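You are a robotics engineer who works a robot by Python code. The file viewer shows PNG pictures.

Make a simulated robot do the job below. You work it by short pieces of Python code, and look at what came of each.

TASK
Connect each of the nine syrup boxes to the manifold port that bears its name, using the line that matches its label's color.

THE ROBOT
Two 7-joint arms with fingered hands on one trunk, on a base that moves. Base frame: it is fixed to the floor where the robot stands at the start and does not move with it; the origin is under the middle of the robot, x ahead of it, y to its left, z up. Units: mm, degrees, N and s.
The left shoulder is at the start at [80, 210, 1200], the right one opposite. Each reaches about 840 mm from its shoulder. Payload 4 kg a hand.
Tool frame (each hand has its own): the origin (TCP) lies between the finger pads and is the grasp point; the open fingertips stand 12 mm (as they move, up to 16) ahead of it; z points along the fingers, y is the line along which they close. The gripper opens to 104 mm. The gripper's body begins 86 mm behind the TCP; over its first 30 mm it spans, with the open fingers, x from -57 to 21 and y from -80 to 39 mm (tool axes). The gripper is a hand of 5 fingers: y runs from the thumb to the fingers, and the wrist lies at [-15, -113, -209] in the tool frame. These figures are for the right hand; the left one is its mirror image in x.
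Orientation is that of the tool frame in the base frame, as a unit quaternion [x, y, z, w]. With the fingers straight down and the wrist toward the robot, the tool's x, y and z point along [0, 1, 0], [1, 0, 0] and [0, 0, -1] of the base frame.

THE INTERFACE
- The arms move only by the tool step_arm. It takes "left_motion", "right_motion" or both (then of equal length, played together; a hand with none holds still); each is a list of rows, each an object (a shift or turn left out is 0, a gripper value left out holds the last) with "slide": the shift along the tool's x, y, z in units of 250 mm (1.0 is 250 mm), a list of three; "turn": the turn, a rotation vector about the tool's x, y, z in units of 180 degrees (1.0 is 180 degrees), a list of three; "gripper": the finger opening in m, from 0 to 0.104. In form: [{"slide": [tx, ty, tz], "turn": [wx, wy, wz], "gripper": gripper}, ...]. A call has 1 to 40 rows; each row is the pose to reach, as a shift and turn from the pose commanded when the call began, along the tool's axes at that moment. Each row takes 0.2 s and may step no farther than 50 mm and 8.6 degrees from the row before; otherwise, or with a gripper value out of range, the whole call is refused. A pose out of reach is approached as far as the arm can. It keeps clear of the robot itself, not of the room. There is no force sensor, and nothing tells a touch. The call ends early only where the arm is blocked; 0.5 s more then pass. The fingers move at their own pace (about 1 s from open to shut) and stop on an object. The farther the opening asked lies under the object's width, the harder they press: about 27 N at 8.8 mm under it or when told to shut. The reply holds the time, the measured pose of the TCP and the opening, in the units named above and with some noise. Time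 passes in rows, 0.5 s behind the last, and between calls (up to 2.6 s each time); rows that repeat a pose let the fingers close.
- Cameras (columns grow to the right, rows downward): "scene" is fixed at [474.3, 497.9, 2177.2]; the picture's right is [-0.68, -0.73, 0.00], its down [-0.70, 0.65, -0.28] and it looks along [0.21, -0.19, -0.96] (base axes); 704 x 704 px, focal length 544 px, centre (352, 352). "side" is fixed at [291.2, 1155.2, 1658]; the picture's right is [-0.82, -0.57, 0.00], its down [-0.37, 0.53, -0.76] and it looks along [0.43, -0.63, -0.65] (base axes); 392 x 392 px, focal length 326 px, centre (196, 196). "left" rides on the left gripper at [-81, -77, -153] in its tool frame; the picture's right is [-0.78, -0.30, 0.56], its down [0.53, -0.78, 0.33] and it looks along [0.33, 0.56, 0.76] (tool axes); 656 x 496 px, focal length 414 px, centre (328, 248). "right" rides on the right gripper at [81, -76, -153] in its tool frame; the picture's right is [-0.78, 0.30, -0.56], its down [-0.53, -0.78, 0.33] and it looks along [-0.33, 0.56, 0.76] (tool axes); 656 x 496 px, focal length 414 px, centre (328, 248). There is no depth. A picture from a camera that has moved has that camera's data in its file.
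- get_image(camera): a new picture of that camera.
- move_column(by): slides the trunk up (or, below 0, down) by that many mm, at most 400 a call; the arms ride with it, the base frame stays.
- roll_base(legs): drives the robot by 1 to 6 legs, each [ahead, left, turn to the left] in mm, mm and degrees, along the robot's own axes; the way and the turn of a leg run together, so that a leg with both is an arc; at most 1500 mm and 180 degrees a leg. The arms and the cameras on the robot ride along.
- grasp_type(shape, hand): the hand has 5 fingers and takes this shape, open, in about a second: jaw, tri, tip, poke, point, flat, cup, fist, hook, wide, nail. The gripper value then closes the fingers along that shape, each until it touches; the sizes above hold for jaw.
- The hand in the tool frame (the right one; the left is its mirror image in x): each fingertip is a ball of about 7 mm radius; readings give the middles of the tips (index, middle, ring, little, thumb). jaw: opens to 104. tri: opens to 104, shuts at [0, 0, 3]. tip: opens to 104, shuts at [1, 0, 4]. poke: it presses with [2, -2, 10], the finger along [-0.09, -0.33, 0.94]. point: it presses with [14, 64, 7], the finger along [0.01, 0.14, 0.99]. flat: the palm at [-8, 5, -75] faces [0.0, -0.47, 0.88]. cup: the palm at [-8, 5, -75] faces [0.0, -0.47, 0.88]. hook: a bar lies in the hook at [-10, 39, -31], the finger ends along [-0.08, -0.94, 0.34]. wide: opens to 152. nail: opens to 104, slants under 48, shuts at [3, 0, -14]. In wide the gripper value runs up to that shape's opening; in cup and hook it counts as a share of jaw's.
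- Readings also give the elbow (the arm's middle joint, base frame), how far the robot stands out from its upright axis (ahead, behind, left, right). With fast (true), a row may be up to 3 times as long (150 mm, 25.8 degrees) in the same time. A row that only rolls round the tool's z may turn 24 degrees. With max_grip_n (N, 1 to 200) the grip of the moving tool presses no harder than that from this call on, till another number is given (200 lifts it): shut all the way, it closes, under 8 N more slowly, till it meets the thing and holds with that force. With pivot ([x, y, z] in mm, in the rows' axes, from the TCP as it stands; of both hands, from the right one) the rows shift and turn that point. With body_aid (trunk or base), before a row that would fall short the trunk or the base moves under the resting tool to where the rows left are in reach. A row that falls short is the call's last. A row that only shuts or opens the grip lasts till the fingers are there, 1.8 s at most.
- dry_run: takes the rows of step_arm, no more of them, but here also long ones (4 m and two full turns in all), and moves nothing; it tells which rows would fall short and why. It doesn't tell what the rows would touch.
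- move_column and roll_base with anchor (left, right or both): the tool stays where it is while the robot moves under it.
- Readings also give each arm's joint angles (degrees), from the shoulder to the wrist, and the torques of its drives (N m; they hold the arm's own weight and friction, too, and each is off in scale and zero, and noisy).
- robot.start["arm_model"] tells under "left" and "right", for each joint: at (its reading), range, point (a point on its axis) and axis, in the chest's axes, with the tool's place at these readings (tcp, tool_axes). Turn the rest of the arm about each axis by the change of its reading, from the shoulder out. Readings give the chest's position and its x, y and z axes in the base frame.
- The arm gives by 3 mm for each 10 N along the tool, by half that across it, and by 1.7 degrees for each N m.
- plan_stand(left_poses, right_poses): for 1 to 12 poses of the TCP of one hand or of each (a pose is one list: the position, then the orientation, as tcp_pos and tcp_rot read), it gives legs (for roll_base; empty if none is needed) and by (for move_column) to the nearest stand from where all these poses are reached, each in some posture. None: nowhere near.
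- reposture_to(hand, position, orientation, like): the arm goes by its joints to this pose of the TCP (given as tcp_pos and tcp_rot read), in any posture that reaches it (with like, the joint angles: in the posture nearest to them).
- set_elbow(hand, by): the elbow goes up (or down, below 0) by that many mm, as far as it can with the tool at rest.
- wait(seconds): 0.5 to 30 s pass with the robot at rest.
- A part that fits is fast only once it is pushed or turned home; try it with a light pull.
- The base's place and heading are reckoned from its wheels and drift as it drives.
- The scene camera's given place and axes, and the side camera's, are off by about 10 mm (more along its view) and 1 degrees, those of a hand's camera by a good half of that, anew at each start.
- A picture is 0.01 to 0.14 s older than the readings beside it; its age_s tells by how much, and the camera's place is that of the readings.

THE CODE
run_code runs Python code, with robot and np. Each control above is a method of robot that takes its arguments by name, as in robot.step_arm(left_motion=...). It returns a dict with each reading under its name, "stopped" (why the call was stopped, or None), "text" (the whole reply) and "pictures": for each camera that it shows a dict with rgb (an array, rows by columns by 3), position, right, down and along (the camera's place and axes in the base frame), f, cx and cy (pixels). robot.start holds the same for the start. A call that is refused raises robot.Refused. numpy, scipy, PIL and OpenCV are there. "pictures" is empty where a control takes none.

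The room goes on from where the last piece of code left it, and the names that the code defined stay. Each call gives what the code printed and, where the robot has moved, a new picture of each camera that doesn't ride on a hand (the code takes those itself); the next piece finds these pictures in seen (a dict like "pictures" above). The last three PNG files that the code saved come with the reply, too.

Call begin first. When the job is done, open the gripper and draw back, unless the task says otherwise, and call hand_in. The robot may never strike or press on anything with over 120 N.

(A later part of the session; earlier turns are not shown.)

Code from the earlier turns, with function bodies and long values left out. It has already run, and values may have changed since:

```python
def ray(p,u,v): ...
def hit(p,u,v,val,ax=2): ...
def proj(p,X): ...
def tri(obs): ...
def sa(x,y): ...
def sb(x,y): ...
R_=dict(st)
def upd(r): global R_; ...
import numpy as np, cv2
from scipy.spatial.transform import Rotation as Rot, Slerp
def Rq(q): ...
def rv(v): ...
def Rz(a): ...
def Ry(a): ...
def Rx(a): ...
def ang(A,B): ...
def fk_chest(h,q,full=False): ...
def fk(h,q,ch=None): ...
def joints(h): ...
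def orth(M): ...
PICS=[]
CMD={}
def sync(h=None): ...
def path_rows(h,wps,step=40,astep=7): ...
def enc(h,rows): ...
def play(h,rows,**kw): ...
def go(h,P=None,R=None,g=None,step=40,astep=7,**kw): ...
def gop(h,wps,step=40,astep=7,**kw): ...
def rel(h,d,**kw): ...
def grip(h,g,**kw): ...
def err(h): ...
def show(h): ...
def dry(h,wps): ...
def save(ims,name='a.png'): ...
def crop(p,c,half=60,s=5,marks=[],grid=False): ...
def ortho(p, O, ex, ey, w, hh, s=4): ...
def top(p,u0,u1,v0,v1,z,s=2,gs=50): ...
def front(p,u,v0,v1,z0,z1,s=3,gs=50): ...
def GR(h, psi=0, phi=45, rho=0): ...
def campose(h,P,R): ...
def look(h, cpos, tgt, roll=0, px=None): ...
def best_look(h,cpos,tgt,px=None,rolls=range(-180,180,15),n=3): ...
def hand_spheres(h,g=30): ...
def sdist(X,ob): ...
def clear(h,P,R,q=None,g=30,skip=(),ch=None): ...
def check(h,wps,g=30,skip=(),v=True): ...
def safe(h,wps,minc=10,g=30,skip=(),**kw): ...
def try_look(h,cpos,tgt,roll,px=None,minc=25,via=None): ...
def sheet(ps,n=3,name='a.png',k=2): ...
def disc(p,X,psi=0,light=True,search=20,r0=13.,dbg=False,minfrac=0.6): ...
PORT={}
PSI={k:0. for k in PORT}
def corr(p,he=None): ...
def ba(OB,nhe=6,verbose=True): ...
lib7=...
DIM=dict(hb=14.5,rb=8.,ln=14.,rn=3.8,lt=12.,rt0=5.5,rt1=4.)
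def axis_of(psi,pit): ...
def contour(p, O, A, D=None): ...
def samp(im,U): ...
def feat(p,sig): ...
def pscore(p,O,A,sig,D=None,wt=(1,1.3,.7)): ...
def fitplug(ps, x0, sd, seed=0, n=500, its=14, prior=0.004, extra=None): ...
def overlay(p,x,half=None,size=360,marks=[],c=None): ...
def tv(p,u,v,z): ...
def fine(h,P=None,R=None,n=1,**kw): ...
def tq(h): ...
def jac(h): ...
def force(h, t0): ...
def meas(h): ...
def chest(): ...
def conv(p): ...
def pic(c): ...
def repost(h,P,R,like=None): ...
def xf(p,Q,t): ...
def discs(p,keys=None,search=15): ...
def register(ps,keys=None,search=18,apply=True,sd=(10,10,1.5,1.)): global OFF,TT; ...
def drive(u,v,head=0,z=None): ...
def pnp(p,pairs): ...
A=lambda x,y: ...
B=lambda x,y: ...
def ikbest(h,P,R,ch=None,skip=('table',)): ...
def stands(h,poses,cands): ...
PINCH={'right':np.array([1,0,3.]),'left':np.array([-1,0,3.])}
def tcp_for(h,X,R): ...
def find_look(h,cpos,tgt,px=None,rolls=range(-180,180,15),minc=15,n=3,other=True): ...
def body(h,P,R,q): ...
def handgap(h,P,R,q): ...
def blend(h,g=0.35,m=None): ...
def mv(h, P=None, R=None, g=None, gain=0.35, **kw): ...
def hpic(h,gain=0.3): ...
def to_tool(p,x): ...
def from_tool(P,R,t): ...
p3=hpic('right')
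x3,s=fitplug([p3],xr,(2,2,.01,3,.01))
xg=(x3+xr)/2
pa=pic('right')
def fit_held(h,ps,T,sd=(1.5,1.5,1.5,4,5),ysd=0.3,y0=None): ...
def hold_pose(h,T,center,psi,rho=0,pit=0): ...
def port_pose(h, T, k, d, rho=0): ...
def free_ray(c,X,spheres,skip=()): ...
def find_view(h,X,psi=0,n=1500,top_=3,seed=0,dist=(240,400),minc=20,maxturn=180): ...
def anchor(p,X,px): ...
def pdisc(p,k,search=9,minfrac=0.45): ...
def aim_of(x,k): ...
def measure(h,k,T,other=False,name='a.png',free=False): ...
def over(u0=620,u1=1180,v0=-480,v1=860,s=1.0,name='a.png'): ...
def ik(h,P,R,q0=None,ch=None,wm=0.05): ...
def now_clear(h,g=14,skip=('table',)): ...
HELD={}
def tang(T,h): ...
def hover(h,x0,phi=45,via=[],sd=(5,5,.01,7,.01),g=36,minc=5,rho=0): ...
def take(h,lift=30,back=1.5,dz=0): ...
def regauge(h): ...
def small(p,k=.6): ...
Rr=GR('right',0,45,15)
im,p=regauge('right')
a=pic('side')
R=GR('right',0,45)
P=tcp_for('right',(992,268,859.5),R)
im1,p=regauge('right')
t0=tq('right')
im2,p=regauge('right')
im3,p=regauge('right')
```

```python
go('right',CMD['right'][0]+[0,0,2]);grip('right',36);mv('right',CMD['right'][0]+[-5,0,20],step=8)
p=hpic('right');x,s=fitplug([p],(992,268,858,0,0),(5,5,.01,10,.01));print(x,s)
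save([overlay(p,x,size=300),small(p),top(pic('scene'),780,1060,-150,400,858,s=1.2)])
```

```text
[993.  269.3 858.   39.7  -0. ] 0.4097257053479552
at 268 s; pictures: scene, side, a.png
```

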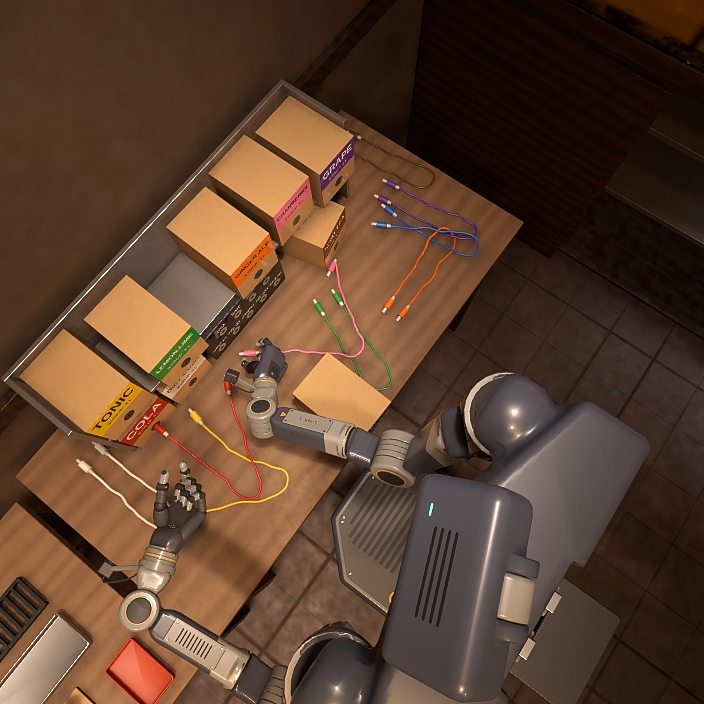

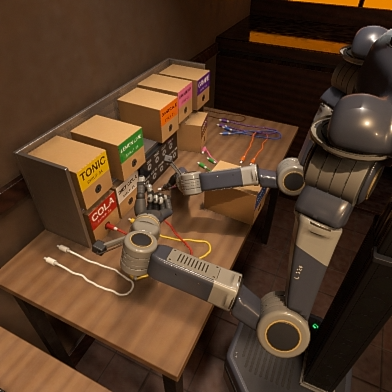

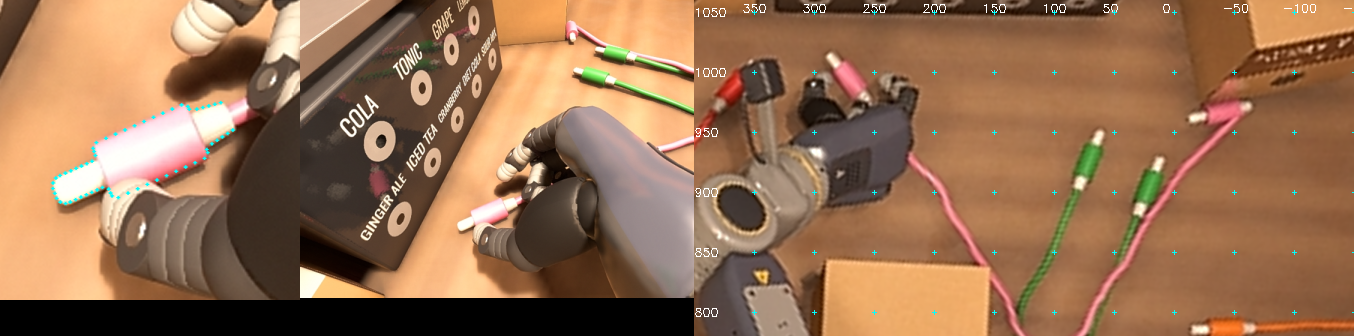

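```python
s7=lib7.replace("""    c0=O+(hb+ln-rn)*A;""","""    for s,sg,rr in((hb,1,rn),(-hb,-1,D['rt0'])):
        away=(sg*(s+da)>0);rad=np.where(away,rb-.3,rr)[:,None];ss=np.where(away,s-sg*.3,s)[:,None]
        for lat in (-.7,-.35,0,.35,.7):
            y=lat*rr;er=(-e1*np.sqrt(rad**2-y*y)+e2*y);X.append(O+ss*A+er)
            v=d+s*A;v=v/np.linalg.norm(v,axis=1)[:,None];n=np.cross(np.cross(A,er),v);n*=np.sign((n*A*sg).sum(1))[:,None]
            N.append(n);C.append(0);V.append(one)
    c0=O+(hb+ln-rn)*A;""").replace("DIM=dict(hb=14.5,rb=8.,ln=14.,rn=3.8,lt=12.,rt0=5.5,rt1=4.)","")
exec(s7);open('lib.py','a').write(s7)
from scipy.optimize import minimize
data=[(p,x)]+[(PICS[0],np.array([924.3,71.6,858,-21.6,0])),(PICS[9],np.array([937,374.8,858.9,12.9,0])),(pa,xg),(p3,x3)]
data=[(q,fitplug([q],y,(1.5,1.5,.01,2,.01),n=200,its=10)[0]) for q,y in data]
def tot(D,ref=True):
    S=0
    for q,y in data:
        f=lambda z:-pscore(q,(y[:3]+[z[0],z[1],0])[None],axis_of(y[3]+z[2],0)[None],.7,D)[0]
        S-=minimize(f,np.zeros(3),method='Nelder-Mead',options=dict(initial_simplex=np.vstack([np.zeros(3),np.diag([.4,.4,1])]),maxfev=40)).fun
    return S/len(data)
for k,vals in dict(hb=[13.5,14,14.5,15],ln=[13,13.5,14,14.5,15,15.5],rb=[7.6,7.8,8,8.2],rn=[3.6,3.8,4,4.2],rt0=[5,5.5,6],rt1=[3.5,4,4.5]).items():
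    sc_=[tot({**DIM,k:v}) for v in vals];DIM[k]=vals[int(np.argmax(sc_))];print(k,dict(zip(vals,np.round(sc_,3).tolist())))
for q,y in data:
    print([np.round(fitplug([q],y+[0,0,0,0,d],(1.5,1.5,.01,5,12),n=400,prior=.002)[0],1).tolist() for d in(-10,10)])
```

```text
hb {13.5: 0.428, 14: 0.443, 14.5: 0.423, 15: 0.382}
ln {13: 0.422, 13.5: 0.433, 14: 0.443, 14.5: 0.443, 15: 0.436, 15.5: 0.417}
rb {7.6: 0.423, 7.8: 0.434, 8: 0.443, 8.2: 0.444}
rn {3.6: 0.444, 3.8: 0.444, 4: 0.441, 4.2: 0.428}
rt0 {5: 0.443, 5.5: 0.444, 6: 0.438}
rt1 {3.5: 0.443, 4: 0.444, 4.5: 0.441}
[[993.0, 269.5, 858.0, 43.6, 7.8], [993.0, 269.5, 858.0, 43.7, 7.9]]
[[924.8, 71.8, 858.0, -22.1, 1.1], [924.8, 71.8, 858.0, -22.2, 1.2]]
[[936.6, 374.9, 858.9, 13.1, -0.3], [936.6, 374.9, 858.9, 13.1, -0.3]]
[[924.2, 426.9, 858.0, 13.7, 2.2], [924.2, 426.9, 858.0, 13.7, 2.2]]
[[924.3, 428.3, 858.0, 13.5, 2.2], [924.3, 428.3, 858.0, 13.6, 2.3]]
at 268 s; pictures: none, as the robot has not moved
```

```python
DIM.update(hb=14.,ln=14.4,rb=8.1,rn=3.7)
mv('right',CMD['right'][0]+[-15,0,25],step=10)
ok=hover('right',(993,269.4,858,41),phi=20)
if ok: take('right',lift=1,dz=1.5);print(now_clear('right'))
```

```text
check right clear (8.4, 'sour', 15, array([970.8, 263.9, 906.9])) margin 47 ikerr 0.0 qend [-29.   24.8  22.5  69.6 -34.2 -58.9  70.9]
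hover [992.5 269.1 858.   40.7   0. ] 0.4 [992.7 268.3 858.   39.8   0. ] 0.35 clear (28.8, 'rack', 3)
down [ 1.  -0.7  0.8] [ 3.2  0.2 -2. ]
y raw 1.6 tips 1.9 gap 22.9
held w 8.2 8.1 T [1.3 1.8 4.9] (16.4, -5.9) score 0.36
(28.7, 'sour', 17)
at 276 s; pictures: scene, side, a.png
```

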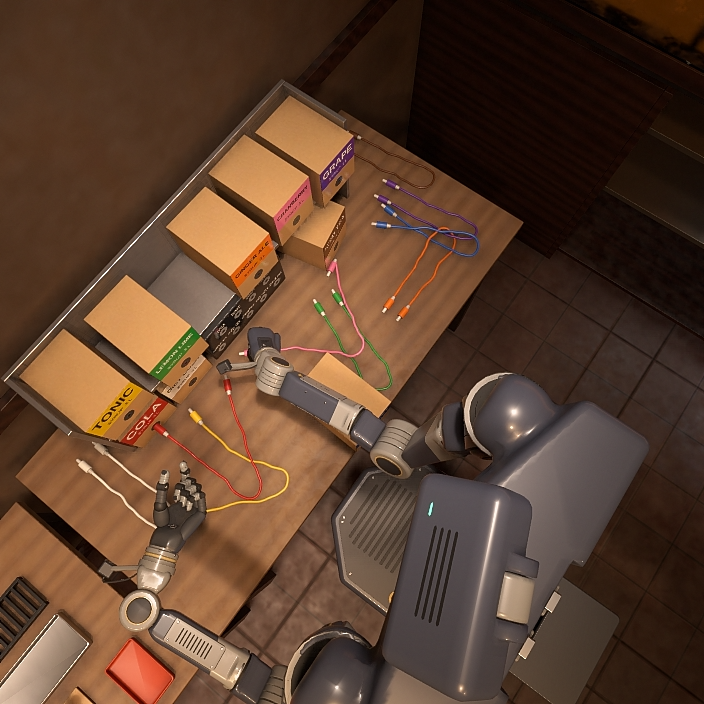

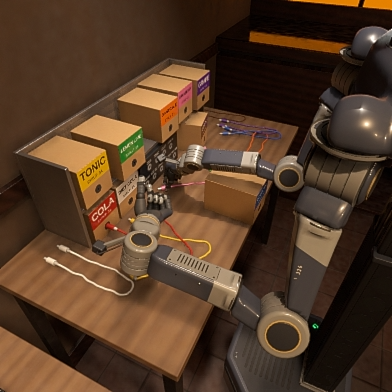

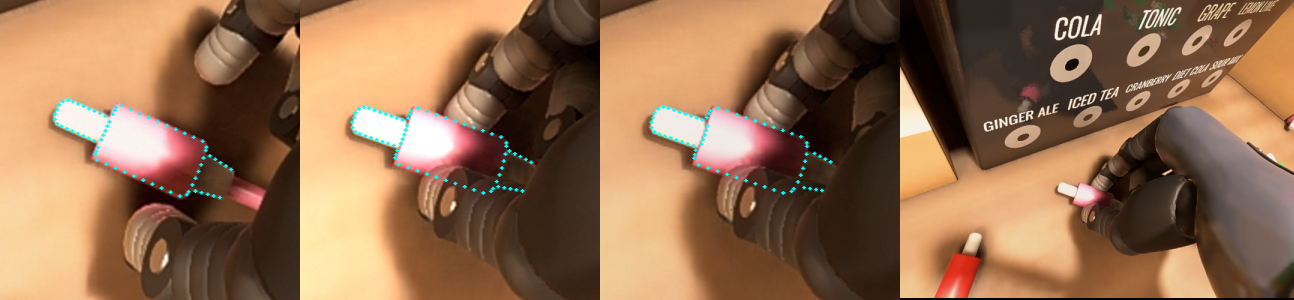

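```python
T=HELD['right']['T'];c0=CMD['right'][0]+CMD['right'][1]@T[0];print(c0)
wps=[]
for t in np.linspace(.1,1,10):
    R=GR('right',40*(1-t),20+28*t);c=c0*(1-t)+np.array([992,278,858.2])*t;wps.append((c-R@T[0],R))
print(check('right',wps,g=14,skip=('table',)))
t0=tq('right');gop('right',wps,step=5,astep=3);print(err('right'),now_clear('right'))
a_=np.radians(46);HELD['right']['T']=(T[0],np.array([np.cos(a_),0,np.sin(a_)]))
def regauge(h,sd=(1.5,1.5,1.5,7,12)):
    p=hpic(h);x,s,T=fit_held(h,[p],HELD[h]['T'],sd=sd);print('gauge T',T[0],tang(T,h),'score',round(s,2),'w',R_[h+'_gripper_width'],'x',x)
    if s>0.2:HELD[h]['T']=T
    return overlay(p,x,size=300),p
im1,p=regauge('right')
mv('right',CMD['right'][0]+[0,0,25],step=8)
im2,p=regauge('right');print(R_['right_fingertips'])
save([im1,im2,small(p)])
```

```text
[993.3 266.9 859.2]
check right clear (1.8, 'sour', 16, array([988.4, 272.8, 862. ])) margin 11 ikerr 0.0 qend [-32.4  31.9   7.9  38.1 -67.2 -65.6 160.9]
(1.8, 11.083082164172623, 0.015029689365247062)
(array([-0.6, -1.1,  2.5]), array([-0.3, -0.5, -0. ])) (17.7, 'sour', 23)
gauge T [2.5 1.9 4.6] (31.8, -3.7) score 0.33 w 7.8 x [991.6 277.7 861.8   3.9  16.5]
gauge T [2.5 1.9 4.6] (28.3, -2.0) score 0.35 w 7.8 x [992.1 278.8 883.4   2.4  20. ]
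[[0.6, 13.0, 4.2], [-9.0, -2.3, -59.2], [-25.5, -4.9, -65.3], [-37.1, -4.8, -70.8], [0.0, -10.6, 3.1]]
at 282 s; pictures: scene, side, a.png
```

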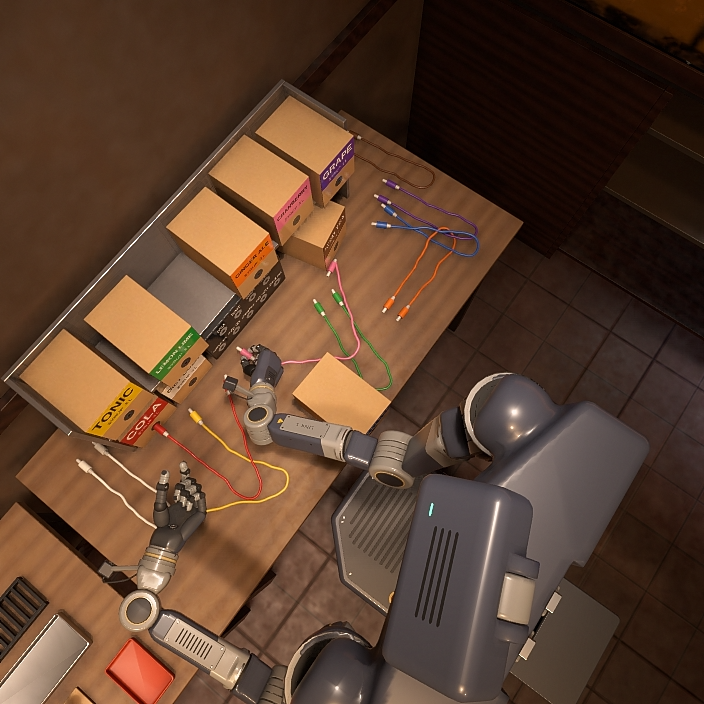

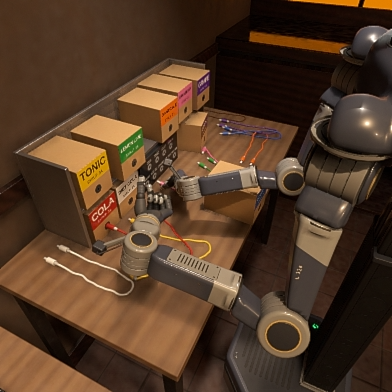

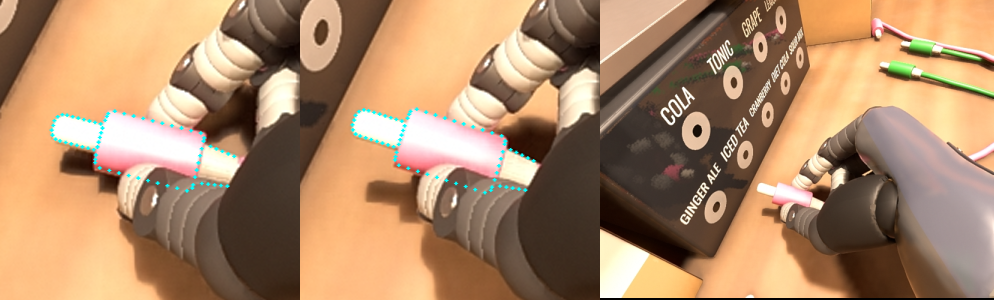

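```python
T=HELD['right']['T']
for d in(35,0,-14):
    P,R=port_pose('right',T,'m_cran',d,0);print(d,clear('right',P,R,None,14,skip=('table','rack')),campose('right',P,R)[0])
P,R=port_pose('right',T,'m_cran',35,0)
safe('right',[(P+[0,20,10],R),(P,R)],g=14,step=12,astep=3,minc=5);blend('right');show('right');print(now_clear('right'))
im1,p=regauge('right')
vs=find_view('left',PORT['m_cran'],n=3000)
save([im1,small(p)])
```

```text
35 (43.1, 'upL', 19) [ 983.   272.1 1060. ]
0 (23.3, 'upL', 19) [1018.   272.1 1060. ]
-14 (21.1, 'upL', 19) [1032.   272.1 1060. ]
check right clear (22.5, 'table', 1, array([981.4, 194.8, 887.3])) margin 36 ikerr 0.0 qend [-31.2  34.6  29.8  51.2 -61.7 -69.7 122. ]
right P [982.4 195.7 887.9] err [0.7 0.6 0.4] [0.  0.1 0. ] w 7.9 q [-36.9  36.5  41.7  52.1 -68.5 -67.  120. ] t 283.7
(42.3, 'sour', 24)
gauge T [3.4 1.9 4.6] (28.0, 4.0) score 0.3 w 7.9 x [986.5 191.9 884.4  -6.    0. ]
view cam [922.7 516.7 950.5] ang 51 L 354 turn 6 m 47 (40.9, 'table', 11) gap 36
view cam [921.1 553.3 940.1] ang 54 L 387 turn 0 m 46 (42.1, 'table', 11) gap 59
view cam [891.8 524.8 942.3] ang 52 L 372 turn 6 m 48 (39.5, 'table', 11) gap 38
at 284 s; pictures: scene, side, a.png
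```

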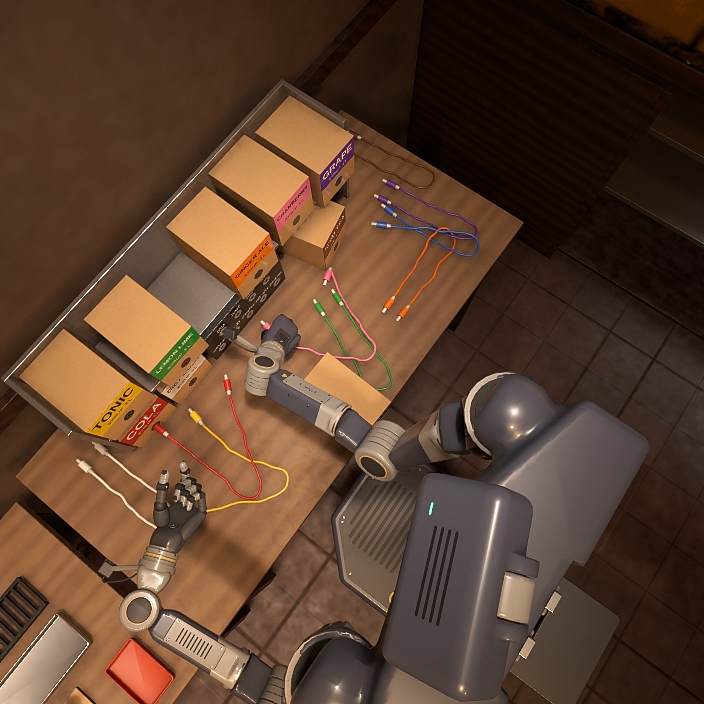

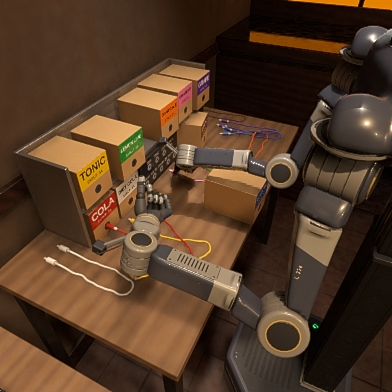

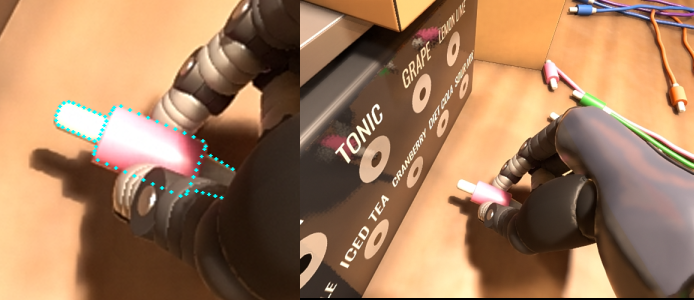

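```python
P,R=vs[1]
safe('left',[(P+[-20,40,50],R),(P,R)],minc=20)
m=measure('right','m_cran',HELD['right']['T'],True)
pl=PICS[-1];save([crop(pl,proj(pl,(960,193,890)),90,4)],'c.png')
```

```text
check left clear (42.1, 'table', 11, array([927. , 365.1, 959.6])) margin 35 ikerr 0.0 qend [ 25.5  24.5 -53.5  53.5 113.3 -48.4  90.6]
own: shift [ 0.   1.  -0.4] tip-port [-34.6  -3.2  -1. ] yaw -5.8 pitch -0.3 score 0.30 T [2.8 2.  4.7] frac 0.99
two: shift [-2.1 -0.4 -2. ] tip-port [-35.   -1.6   2.3] yaw -5.1 pitch 1.5 score 0.29 T [3.6 0.8 2.3]
at 286 s; pictures: scene, side, a.png, c.png
```

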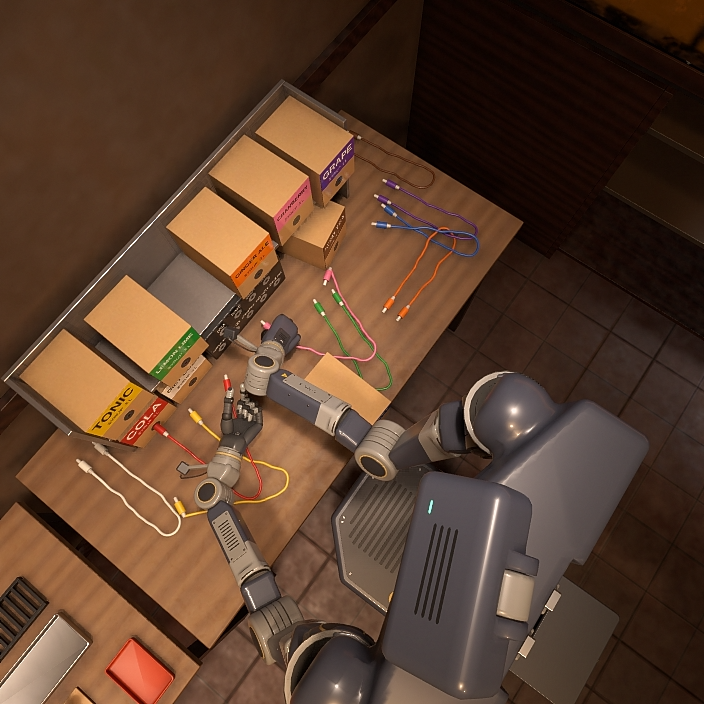

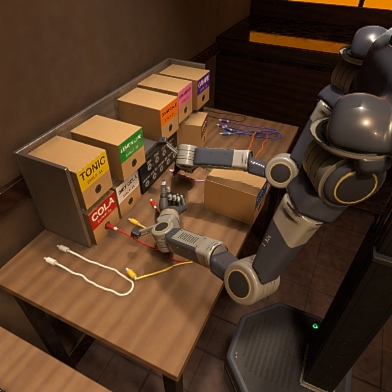

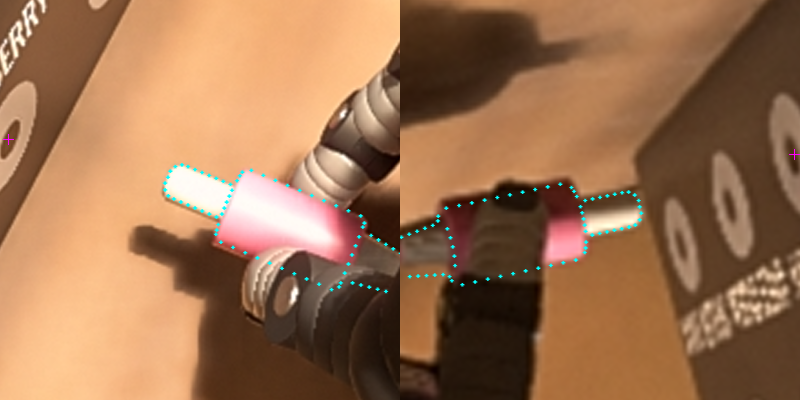

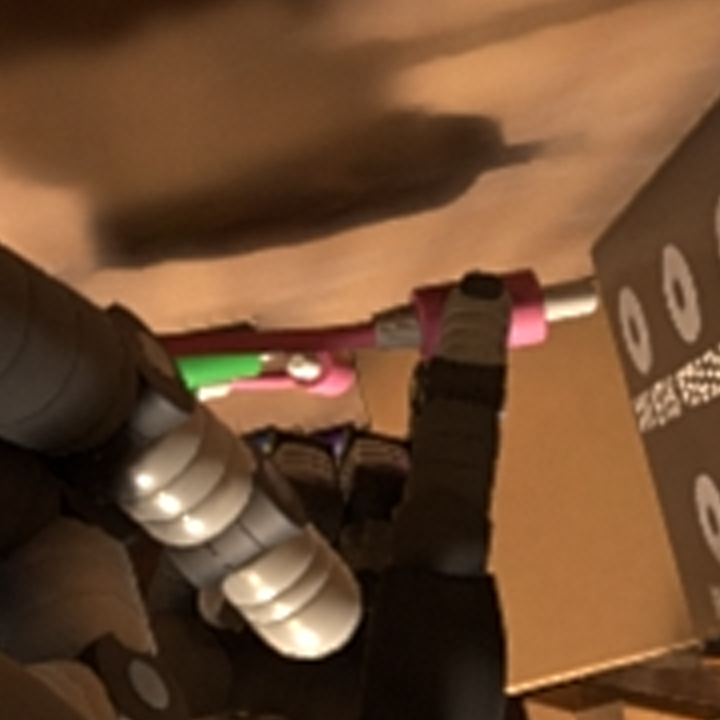

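```python
lib14=r'''
def line_up(h,k,m,d,rot=1.,key=None):
    x=m.get('x2',m['x']) if key is None else m[key];a=axis_of(x[3],x[4]);n=axis_of(PSI[k],0);tip=x[:3]+a*(DIM['hb']+DIM['ln'])
    kk=np.cross(a,n);s=np.linalg.norm(kk);th=np.arctan2(s,a@n)*rot
    Q=Rot.from_rotvec(kk/(s+1e-12)*th).as_matrix() if np.degrees(th)>1.2 else np.eye(3)
    Ph=m['p']['tool'][0];P2=PORT[k]-n*d+Q@(Ph-tip)
    r=go(h,CMD[h][0]+P2-Ph,Q@CMD[h][1],step=8,astep=3)
    if r['stopped']: raise RuntimeError(r['stopped'])
def push(h,k,gap,steps=(5,10,15,19,22,25,28),fmax=21,name='a.png'):
    # gap: nose-to-face distance now. Pushes along the port axis in steps, stops at fmax.
    n=axis_of(PSI[k],0);H=HELD[h];H['t0']=tq(h);H['P0']=CMD[h][0]+n*gap;H['M0']=(meas(h)[0]+CMD[h][0])/2+n*gap;H['k']=k;ims=[]
    for d in steps:
        go(h,H['P0']+n*d,step=4);F=Rz(-PSI[k])@force(h,H['t0']);adv=(meas(h)[0]-H['M0'])@n;H['d']=d;H['F']=F
        print('cmd',d,'adv %.1f'%adv,'F',F,'w',R_[h+'_gripper_width'])
        p=pic(h);ims.append(nose(h,p))
        if F[0]>fmax or (F[0]>9 and adv<3.5): break
    save([np.hstack(ims[-5:])],name);return adv
def nose(h,p,half=48,s=3):
    T=HELD[h]['T'];P,R=p['tool'];return crop(p,proj(p,P+R@(T[0]+T[1]*14)),half,s)
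def finish(h,pull=True,out=45,name='a.png'):
    H=HELD[h];k=H['k'];n=axis_of(PSI[k],0);d0=H['d']-H['F'][0]/1.9;ims=[]
    go(h,H['P0']+n*d0,step=4);F=Rz(-PSI[k])@force(h,H['t0']);ims.append(nose(h,pic(h)));print('eased',F,'adv %.1f'%((meas(h)[0]-H['M0'])@n))
    if pull:
        d1=d0-(F[0]+5)/2.2;go(h,H['P0']+n*d1,step=3);F=Rz(-PSI[k])@force(h,H['t0']);ims.append(nose(h,pic(h)));print('pull',F,'adv %.1f'%((meas(h)[0]-H['M0'])@n))
        go(h,H['P0']+n*(d1+min(3,max(0,-F[0]/2.2))),step=3)
    grip(h,32);R=CMD[h][1];go(h,CMD[h][0]-R[:,2]*out*.6-n*out*.4+[0,0,out*.25],step=12);blend(h,.5)
    p=pic(h);ims.append(crop(p,proj(p,PORT[k]-n*14),48,3));save(ims+[small(p,.58)],name)
'''
exec(lib14);open('lib.py','a').write(lib14)
line_up('right','m_cran',m,14)
m=measure('right','m_cran',m['T'],True,'c.png')
line_up('right','m_cran',m,5,rot=.5)
m=measure('right','m_cran',m['T'],True,'a.png');print(now_clear('right'))
```

```text
own: shift [-0.2 -0.1 -0. ] tip-port [-13.9  -1.2  -1.8] yaw 0.0 pitch -1.9 score 0.31 T [2.5 1.9 4.7] frac 0.87
two: shift [-1.7 -0.3 -2.1] tip-port [-14.    0.1   0.8] yaw 0.7 pitch -0.3 score 0.29 T [3.2 1.  3. ]
own: shift [ 0.5 -0.2  0.2] tip-port [-5.7  2.5 -5.2] yaw 4.0 pitch -4.2 score 0.30 T [1.7 1.9 4.9] frac 0.82
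two: shift [-1.7 -0.3 -2.1] tip-port [-6.   3.9 -1.8] yaw 4.7 pitch -1.7 score 0.28 T [2.3 0.8 2.8]
(20.6, 'rack', 0)
at 288 s; pictures: scene, side, c.png, a.png
```

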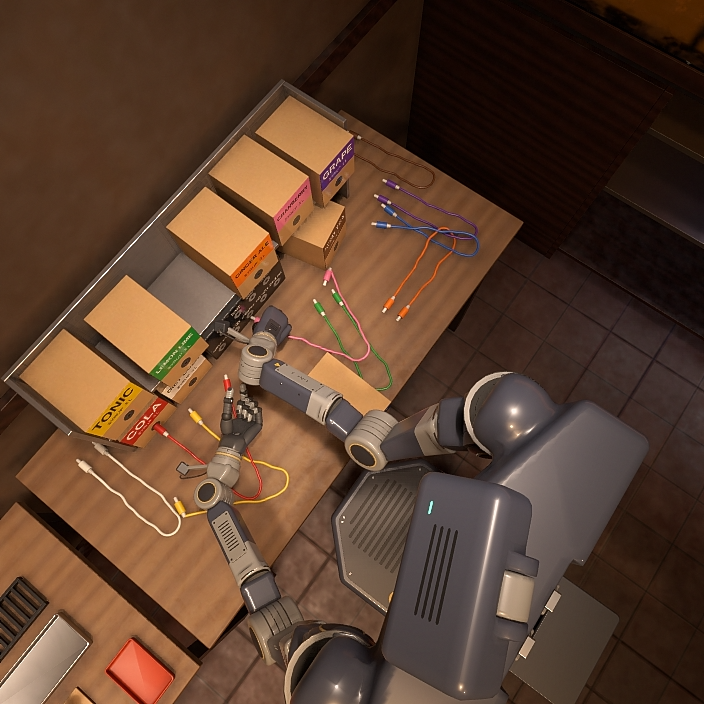

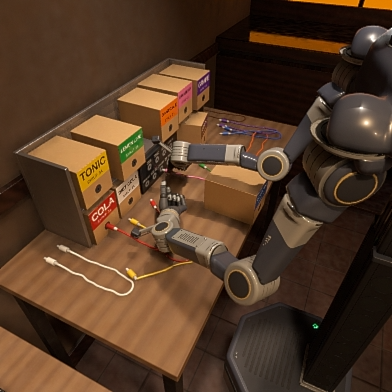

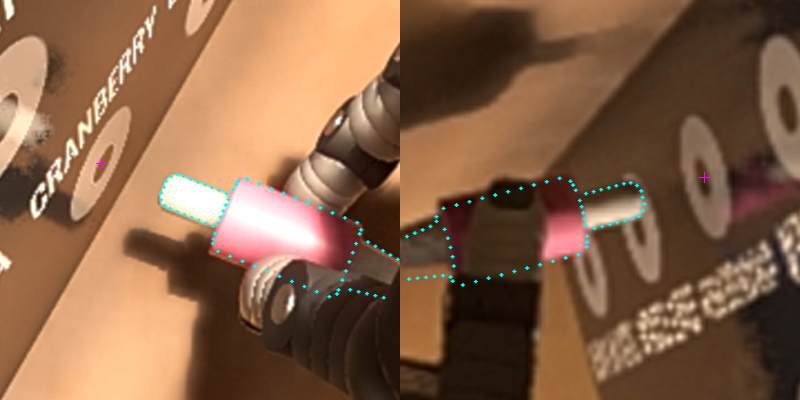

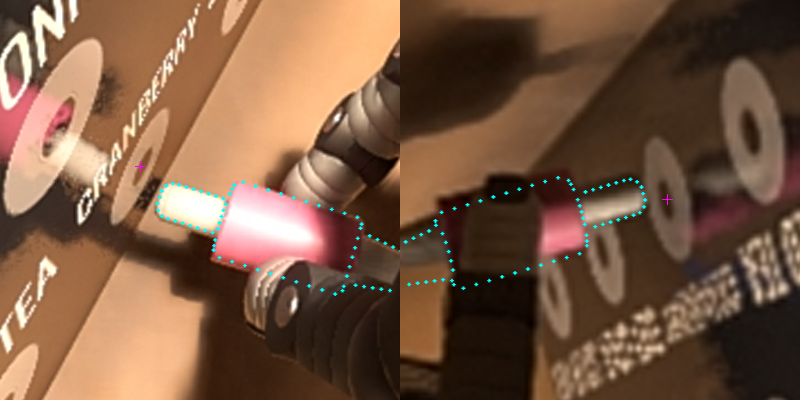

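```python
for i in range(4):
    line_up('right','m_cran',m,3,rot=.5 if i==0 else 0)
    m=measure('right','m_cran',m['T'],True,'c.png');e=m['e2']
    if np.hypot(e[1],e[2])<1.1:break
HELD['right']['T']=m['T']
if np.hypot(e[1],e[2])<1.3: push('right','m_cran',-e[0])
```

```text
own: shift [ 0.5 -1.1  0.6] tip-port [-3.6 -0.8 -2.2] yaw 3.0 pitch -1.7 score 0.30 T [1.7 1.8 5. ] frac 0.76
two: shift [-1.8 -0.3 -2. ] tip-port [-3.7  0.  -0.1] yaw 3.9 pitch 1.2 score 0.29 T [2.  1.4 4.3]
cmd 5 adv 2.5 F [ 6.6 -0.4 -1.1] w 7.9
cmd 10 adv 4.5 F [12.1 -0.5 -2.7] w 7.9
cmd 15 adv 9.5 F [18.5  1.  -3.3] w 7.8
cmd 19 adv 10.2 F [21.   0.7 -3.8] w 8.1
at 292 s; pictures: scene, side, c.png, a.png
```

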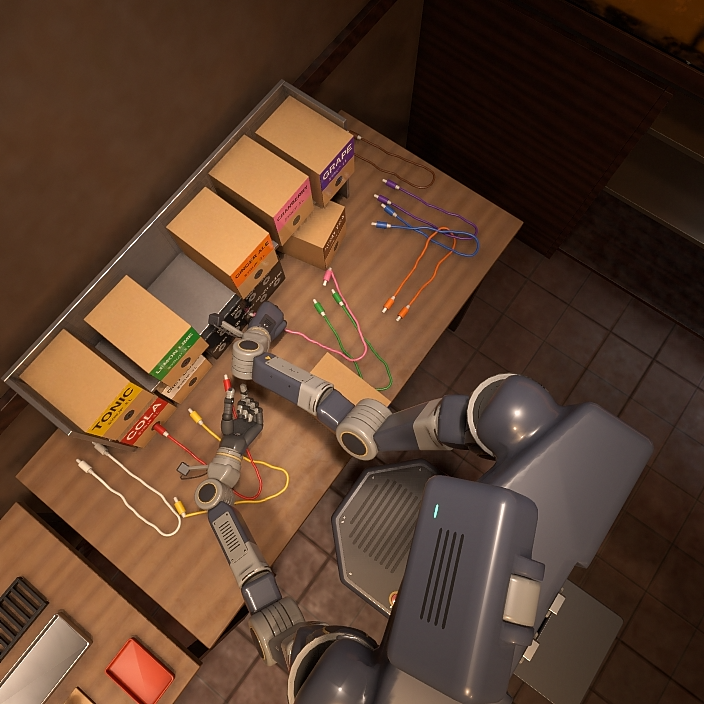

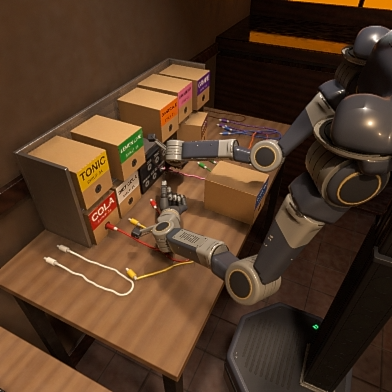

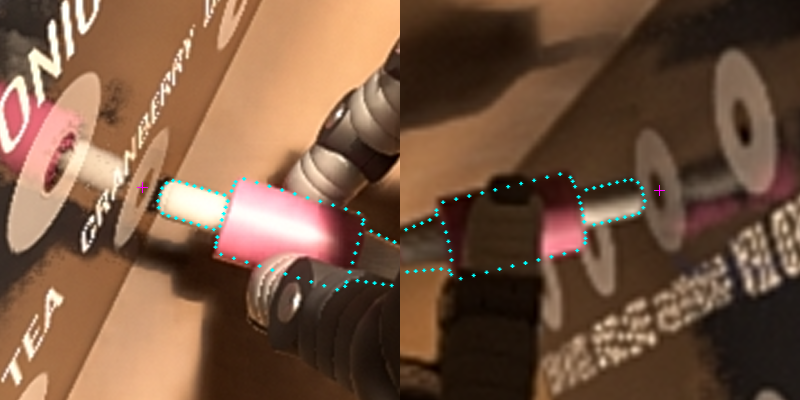

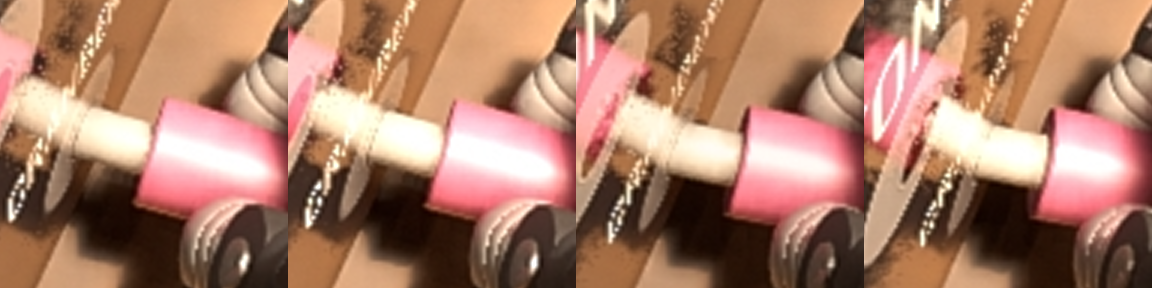

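```python
H=HELD['right'];go('right',H['P0']+[10,0,0],step=4);print(force('right',H['t0']),R_['right_fingertips'])
p=pic('right');pl=pic('left')
dl=discs(pl,search=8);print({k:(d['X']-PORT[k],round(d['frac'],2)) for k,d in dl.items()})
dr=discs(p,search=8);print({k:(d['X']-PORT[k],round(d['frac'],2)) for k,d in dr.items()})
ql=xf(pl,np.eye(3),np.array([-1.8,-.3,-2.]))
x0=from_tool(*p['tool'],H['T']);x,s=fitplug([p,ql],x0+[-2,0,0,0,0],(3,2,2,6,6));print(x,s,aim_of(x,'m_cran'),to_tool(p,x),tang(to_tool(p,x),'right'))
save([overlay(p,x,size=500),overlay(ql,x,size=500),crop(pl,proj(ql,PORT['m_cran']),31,8)])
```

```text
[2.6 2.6 0.2] [[-0.2, 13.4, 4.0], [-9.0, -2.3, -59.2], [-25.5, -4.9, -65.3], [-37.1, -4.8, -70.8], [-5.2, -8.9, 1.7]]
{'m_cola': (array([0. , 2.7, 2.2]), 0.99), 'm_tonic': (array([0. , 4.3, 1.6]), 0.92), 'm_grape': (array([0. , 4.4, 2.2]), 0.81), 'm_lemon': (array([0. , 6.5, 2.4]), 0.72), 'm_ginger': (array([0. , 6.2, 1.9]), 0.99), 'm_tea': (array([0. , 7.3, 2.1]), 0.9), 'm_cran': (array([0. , 8.2, 2.3]), 0.76), 'b_diet': (array([0. , 2.8, 1.6]), 1.0), 'b_lemon': (array([ 0. ,  3.5, -0.6]), 1.0)}
{'m_tonic': (array([ 0. , -3.3, -7. ]), 0.67), 'm_grape': (array([  0. , -10. , -10.1]), 0.68), 'm_tea': (array([0. , 0.2, 0. ]), 0.64)}
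[1026.3  188.7  883.1    9.1    2.9] 0.26033011562081093 (array([5.2, 0.4, 0.2]), np.float64(9.076353181531008), np.float64(2.912107320438201)) (array([-1.2,  1.7,  2. ]), array([ 0.9, -0.1,  0.4])) (24.5, -8.6)
at 293 s; pictures: scene, side, a.png
```

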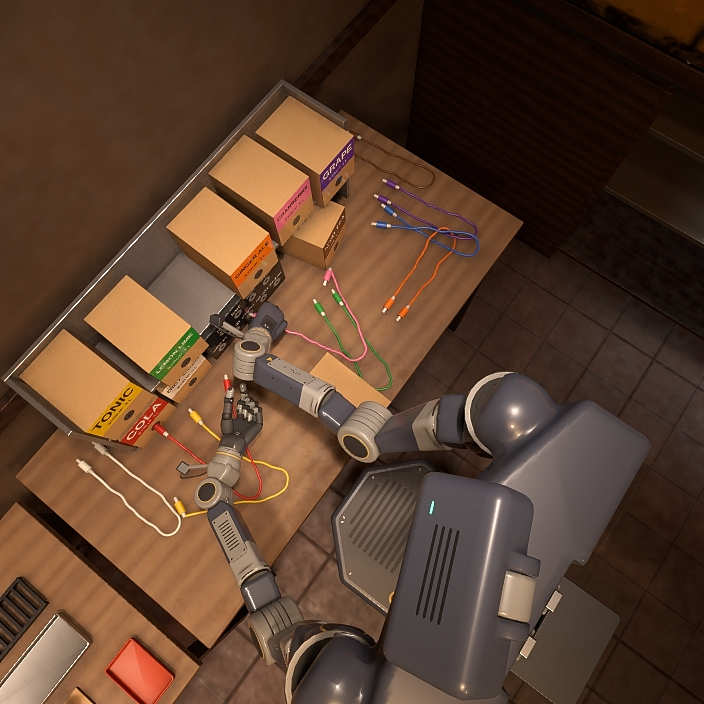

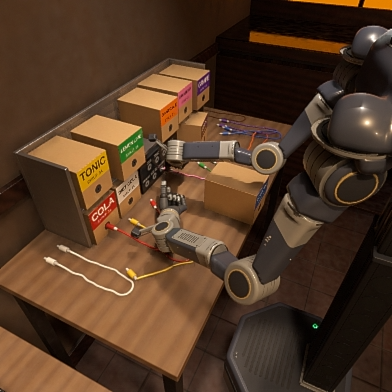

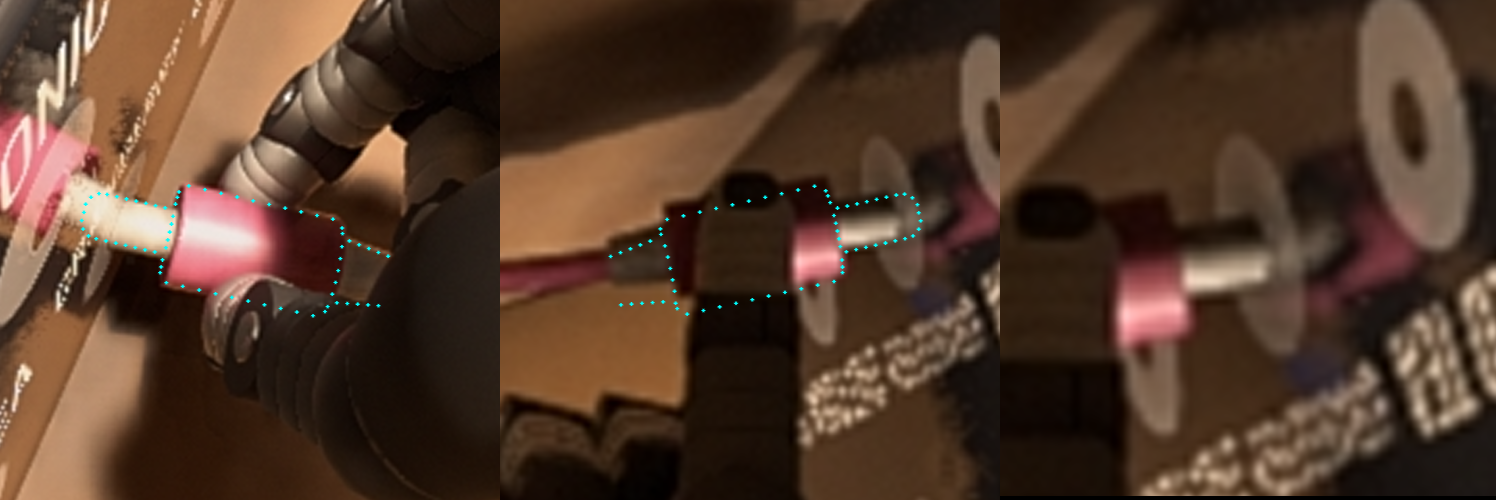

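```python
lib15=r'''
def swing(h,k,dyaw,dpit,depth=3):
    # turn the hand about a point in the port's mouth
    n=axis_of(PSI[k],0);c=PORT[k]+n*depth;Q=Rz(dyaw)@Rz(PSI[k])@Ry(-dpit)@Rz(-PSI[k]);P,R=CMD[h];H=HELD[h]
    P2=c+Q@(P-c);go(h,P2,Q@R,step=3,astep=3)
    dl=(P2-P)-n*((P2-P)@n);H['P0']=H['P0']+dl
def seat(h,k,shift=None,other=True):
    p=pic(h);ps=[p];x0=from_tool(*p['tool'],HELD[h]['T'])
    if other:
        po=pic('left' if h=='right' else 'right');ps.append(xf(po,np.eye(3),np.zeros(3) if shift is None else np.array(shift)))
        x,s=fitplug(ps,x0,(2.5,2,2,6,6));T=to_tool(p,x)
    else: x,s,T=fit_held(h,ps,HELD[h]['T'],sd=(2.5,1.5,1.5,6,8))
    e=aim_of(x,k);print('   seat tip',e[0],'yaw %.1f pitch %.1f s %.2f'%(e[1],e[2],s),'T',T[0],tang(T,h),'thumb',R_[h+'_fingertips'][4]);HELD[h]['T']=T
    return e,np.hstack([overlay(q,x,size=260) for q in ps])
def shove(h,d):
    H=HELD[h];k=H['k'];n=axis_of(PSI[k],0);go(h,H['P0']+n*d,step=4);F=Rz(-PSI[k])@force(h,H['t0']);adv=(meas(h)[0]-H['M0'])@n;H['d']=d;H['F']=F
    print('cmd',d,'adv %.1f'%adv,'F',F);return F
'''
exec(lib15);open('lib.py','a').write(lib15)
H['T']=to_tool(p,x);sh=(-1.8,-.3,-2.)
swing('right','m_cran',-10,-4);ims=[]
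e,im=seat('right','m_cran',sh);ims.append(im)
for d in(14,18):
    F=shove('right',d);e,im=seat('right','m_cran',sh);ims.append(im)
save(ims)
```

```text
seat tip [5.5 0.1 0.4] yaw 1.4 pitch 3.6 s 0.24 T [-2.7  2.8  2.6] (19.8, -11.1) thumb [-6.0, -8.5, 1.9]
cmd 14 adv 11.7 F [2.5 3.5 3.1]
   seat tip [7.1 0.3 1.6] yaw 0.6 pitch 3.9 s 0.20 T [-2.5  2.6  2.5] (19.4, -10.4) thumb [-6.0, -8.5, 1.9]
cmd 18 adv 14.8 F [9.7 3.  1.1]
   seat tip [7.6 0.4 2.4] yaw 5.6 pitch 4.7 s 0.19 T [-2.7  2.8  2.2] (18.1, -15.6) thumb [-6.9, -8.4, 1.7]
at 295 s; pictures: scene, side, a.png
```

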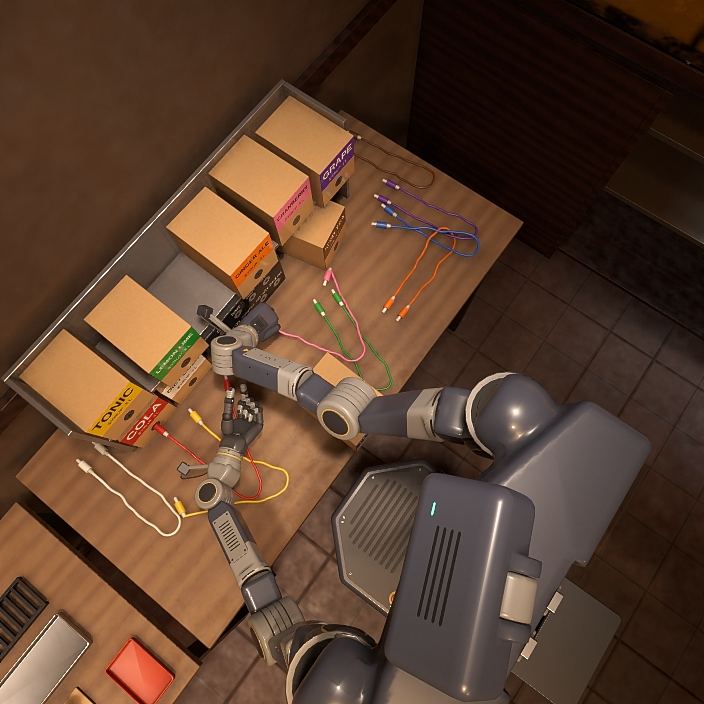

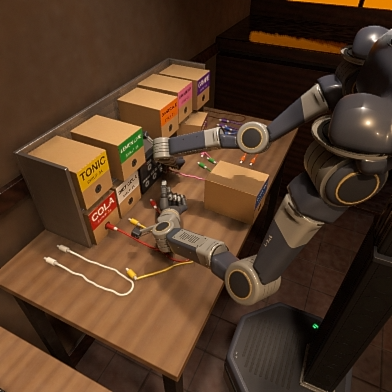

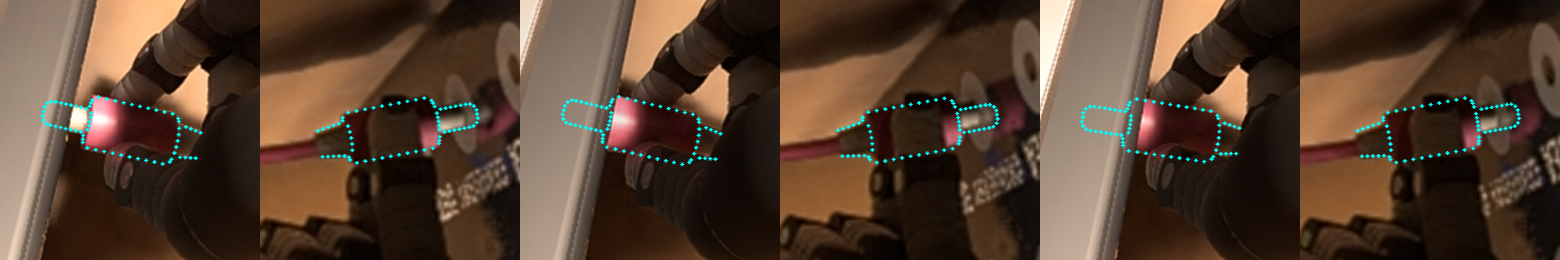

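```python
F=shove('right',13)
grip('right',34)
R=CMD['right'][1];go('right',CMD['right'][0]+[-22,0,22],step=8)
Rn=GR('right',0,42,10);go('right',tcp_for('right',(1000,193,912),Rn),Rn,step=8,astep=3);blend('right',.6);show('right');print(now_clear('right',34))
p=hpic('right');pl=pic('left');ql=xf(pl,np.eye(3),np.array(sh))
x,s=fitplug([p,ql],(1028,192,883,4,3),(3,3,3,8,8));print(x,s,aim_of(x,'m_cran'))
save([overlay(p,x,size=400),overlay(ql,x,size=400),small(p,.8)])
```

```text
cmd 13 adv 12.6 F [1.5 3.9 3.7]
right P [998.2 191.3 913.9] err [ 0.4 -0.6  0.1] [ 0.1 -0.  -0. ] w 35.0 q [-40.1  30.1  45.   64.9 -57.5 -56.1 121.3] t 300.7
(35.5, 'rack', 0)
[1027.8  191.4  883.6    1.     2.3] 0.31166921191829144 (array([ 7.1, -0.9,  0.3]), np.float64(1.0307408977245032), np.float64(2.2652828165274626))
at 301 s; pictures: scene, side, a.png
```

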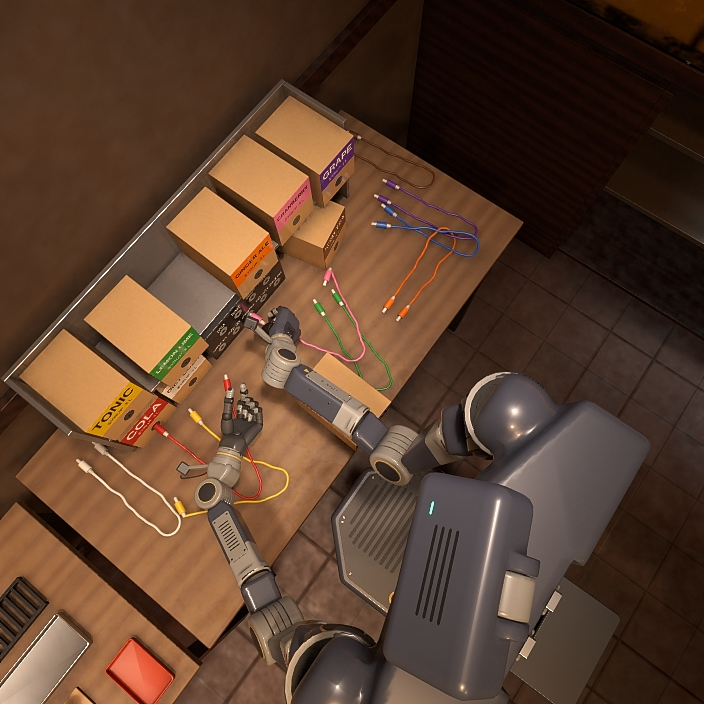

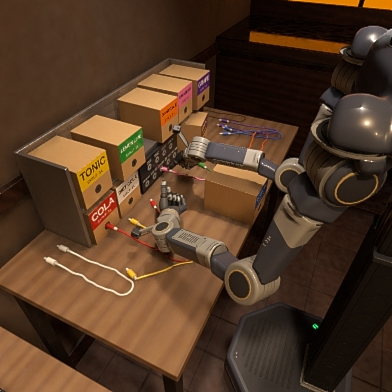

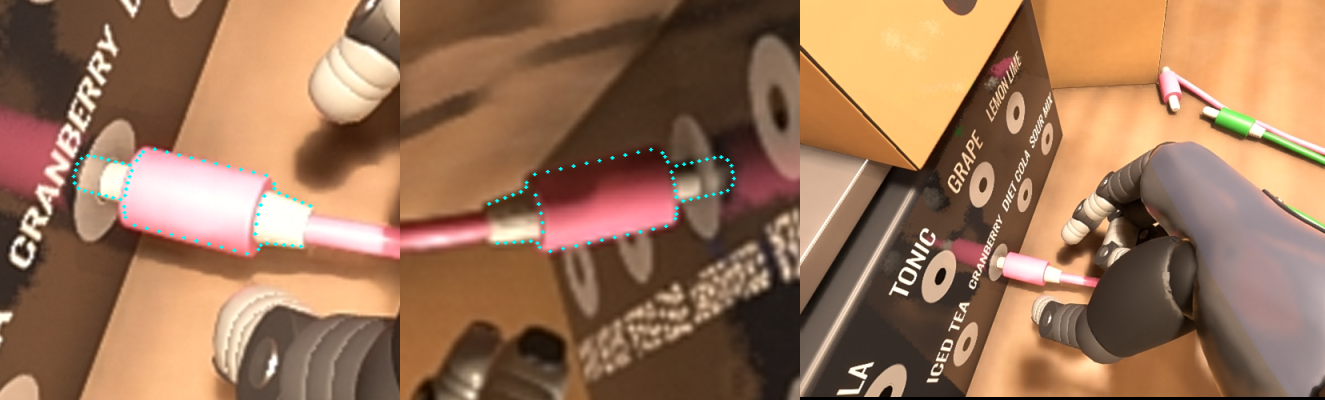

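```python
lib16=r'''
def regrip(h,k,x,phi=42,rho=0,back=3):
    R=GR(h,PSI[k],phi,rho);n=axis_of(PSI[k],0);c=x[:3]-n*back;P=c-R@np.array([PINCH[h][0],0,3.5])
    mv(h,P-R[:,2]*10,R,step=8,astep=3);mv(h,P,R,step=4,gain=.2);print('clear',now_clear(h));t0=tq(h)
    grip(h,0);H=HELD.setdefault(h,{});p=pic(h);H['T']=to_tool(p,x);ft=R_[h+'_fingertips'];print('w',R_[h+'_gripper_width'],ft[0],ft[4],'F',force(h,t0))
    dep=aim_of(x,k)[0][0];H.update(t0=t0,k=k,P0=CMD[h][0]-n*dep,M0=(meas(h)[0]+CMD[h][0])/2-n*dep,d=dep);return dep
'''
exec(lib16);open('lib.py','a').write(lib16)
dep=regrip('right','m_cran',x,42,10);ims=[nose('right',pic('right'))]
for d in(12,16,19,22,25,28):
    F=shove('right',d);ims.append(nose('right',pic('right')));print(R_['right_fingertips'][4])
    if F[0]>22:break
save(ims[-5:])
```

```text
clear (11.7, 'rack', 0)
w 10.4 [0.3, 11.9, 4.2] [-0.3, -11.6, 2.0] F [-0.4  0.7  0. ]
cmd 12 adv 7.9 F [ 8.5 -0.6 -0.8]
[-0.7, -12.1, 1.5]
cmd 16 adv 9.2 F [17.3 -1.4 -2.5]
[-0.7, -12.1, 1.5]
cmd 19 adv 9.3 F [24.9 -2.1 -5.1]
[-1.9, -12.2, 1.5]
at 306 s; pictures: scene, side, a.png
```

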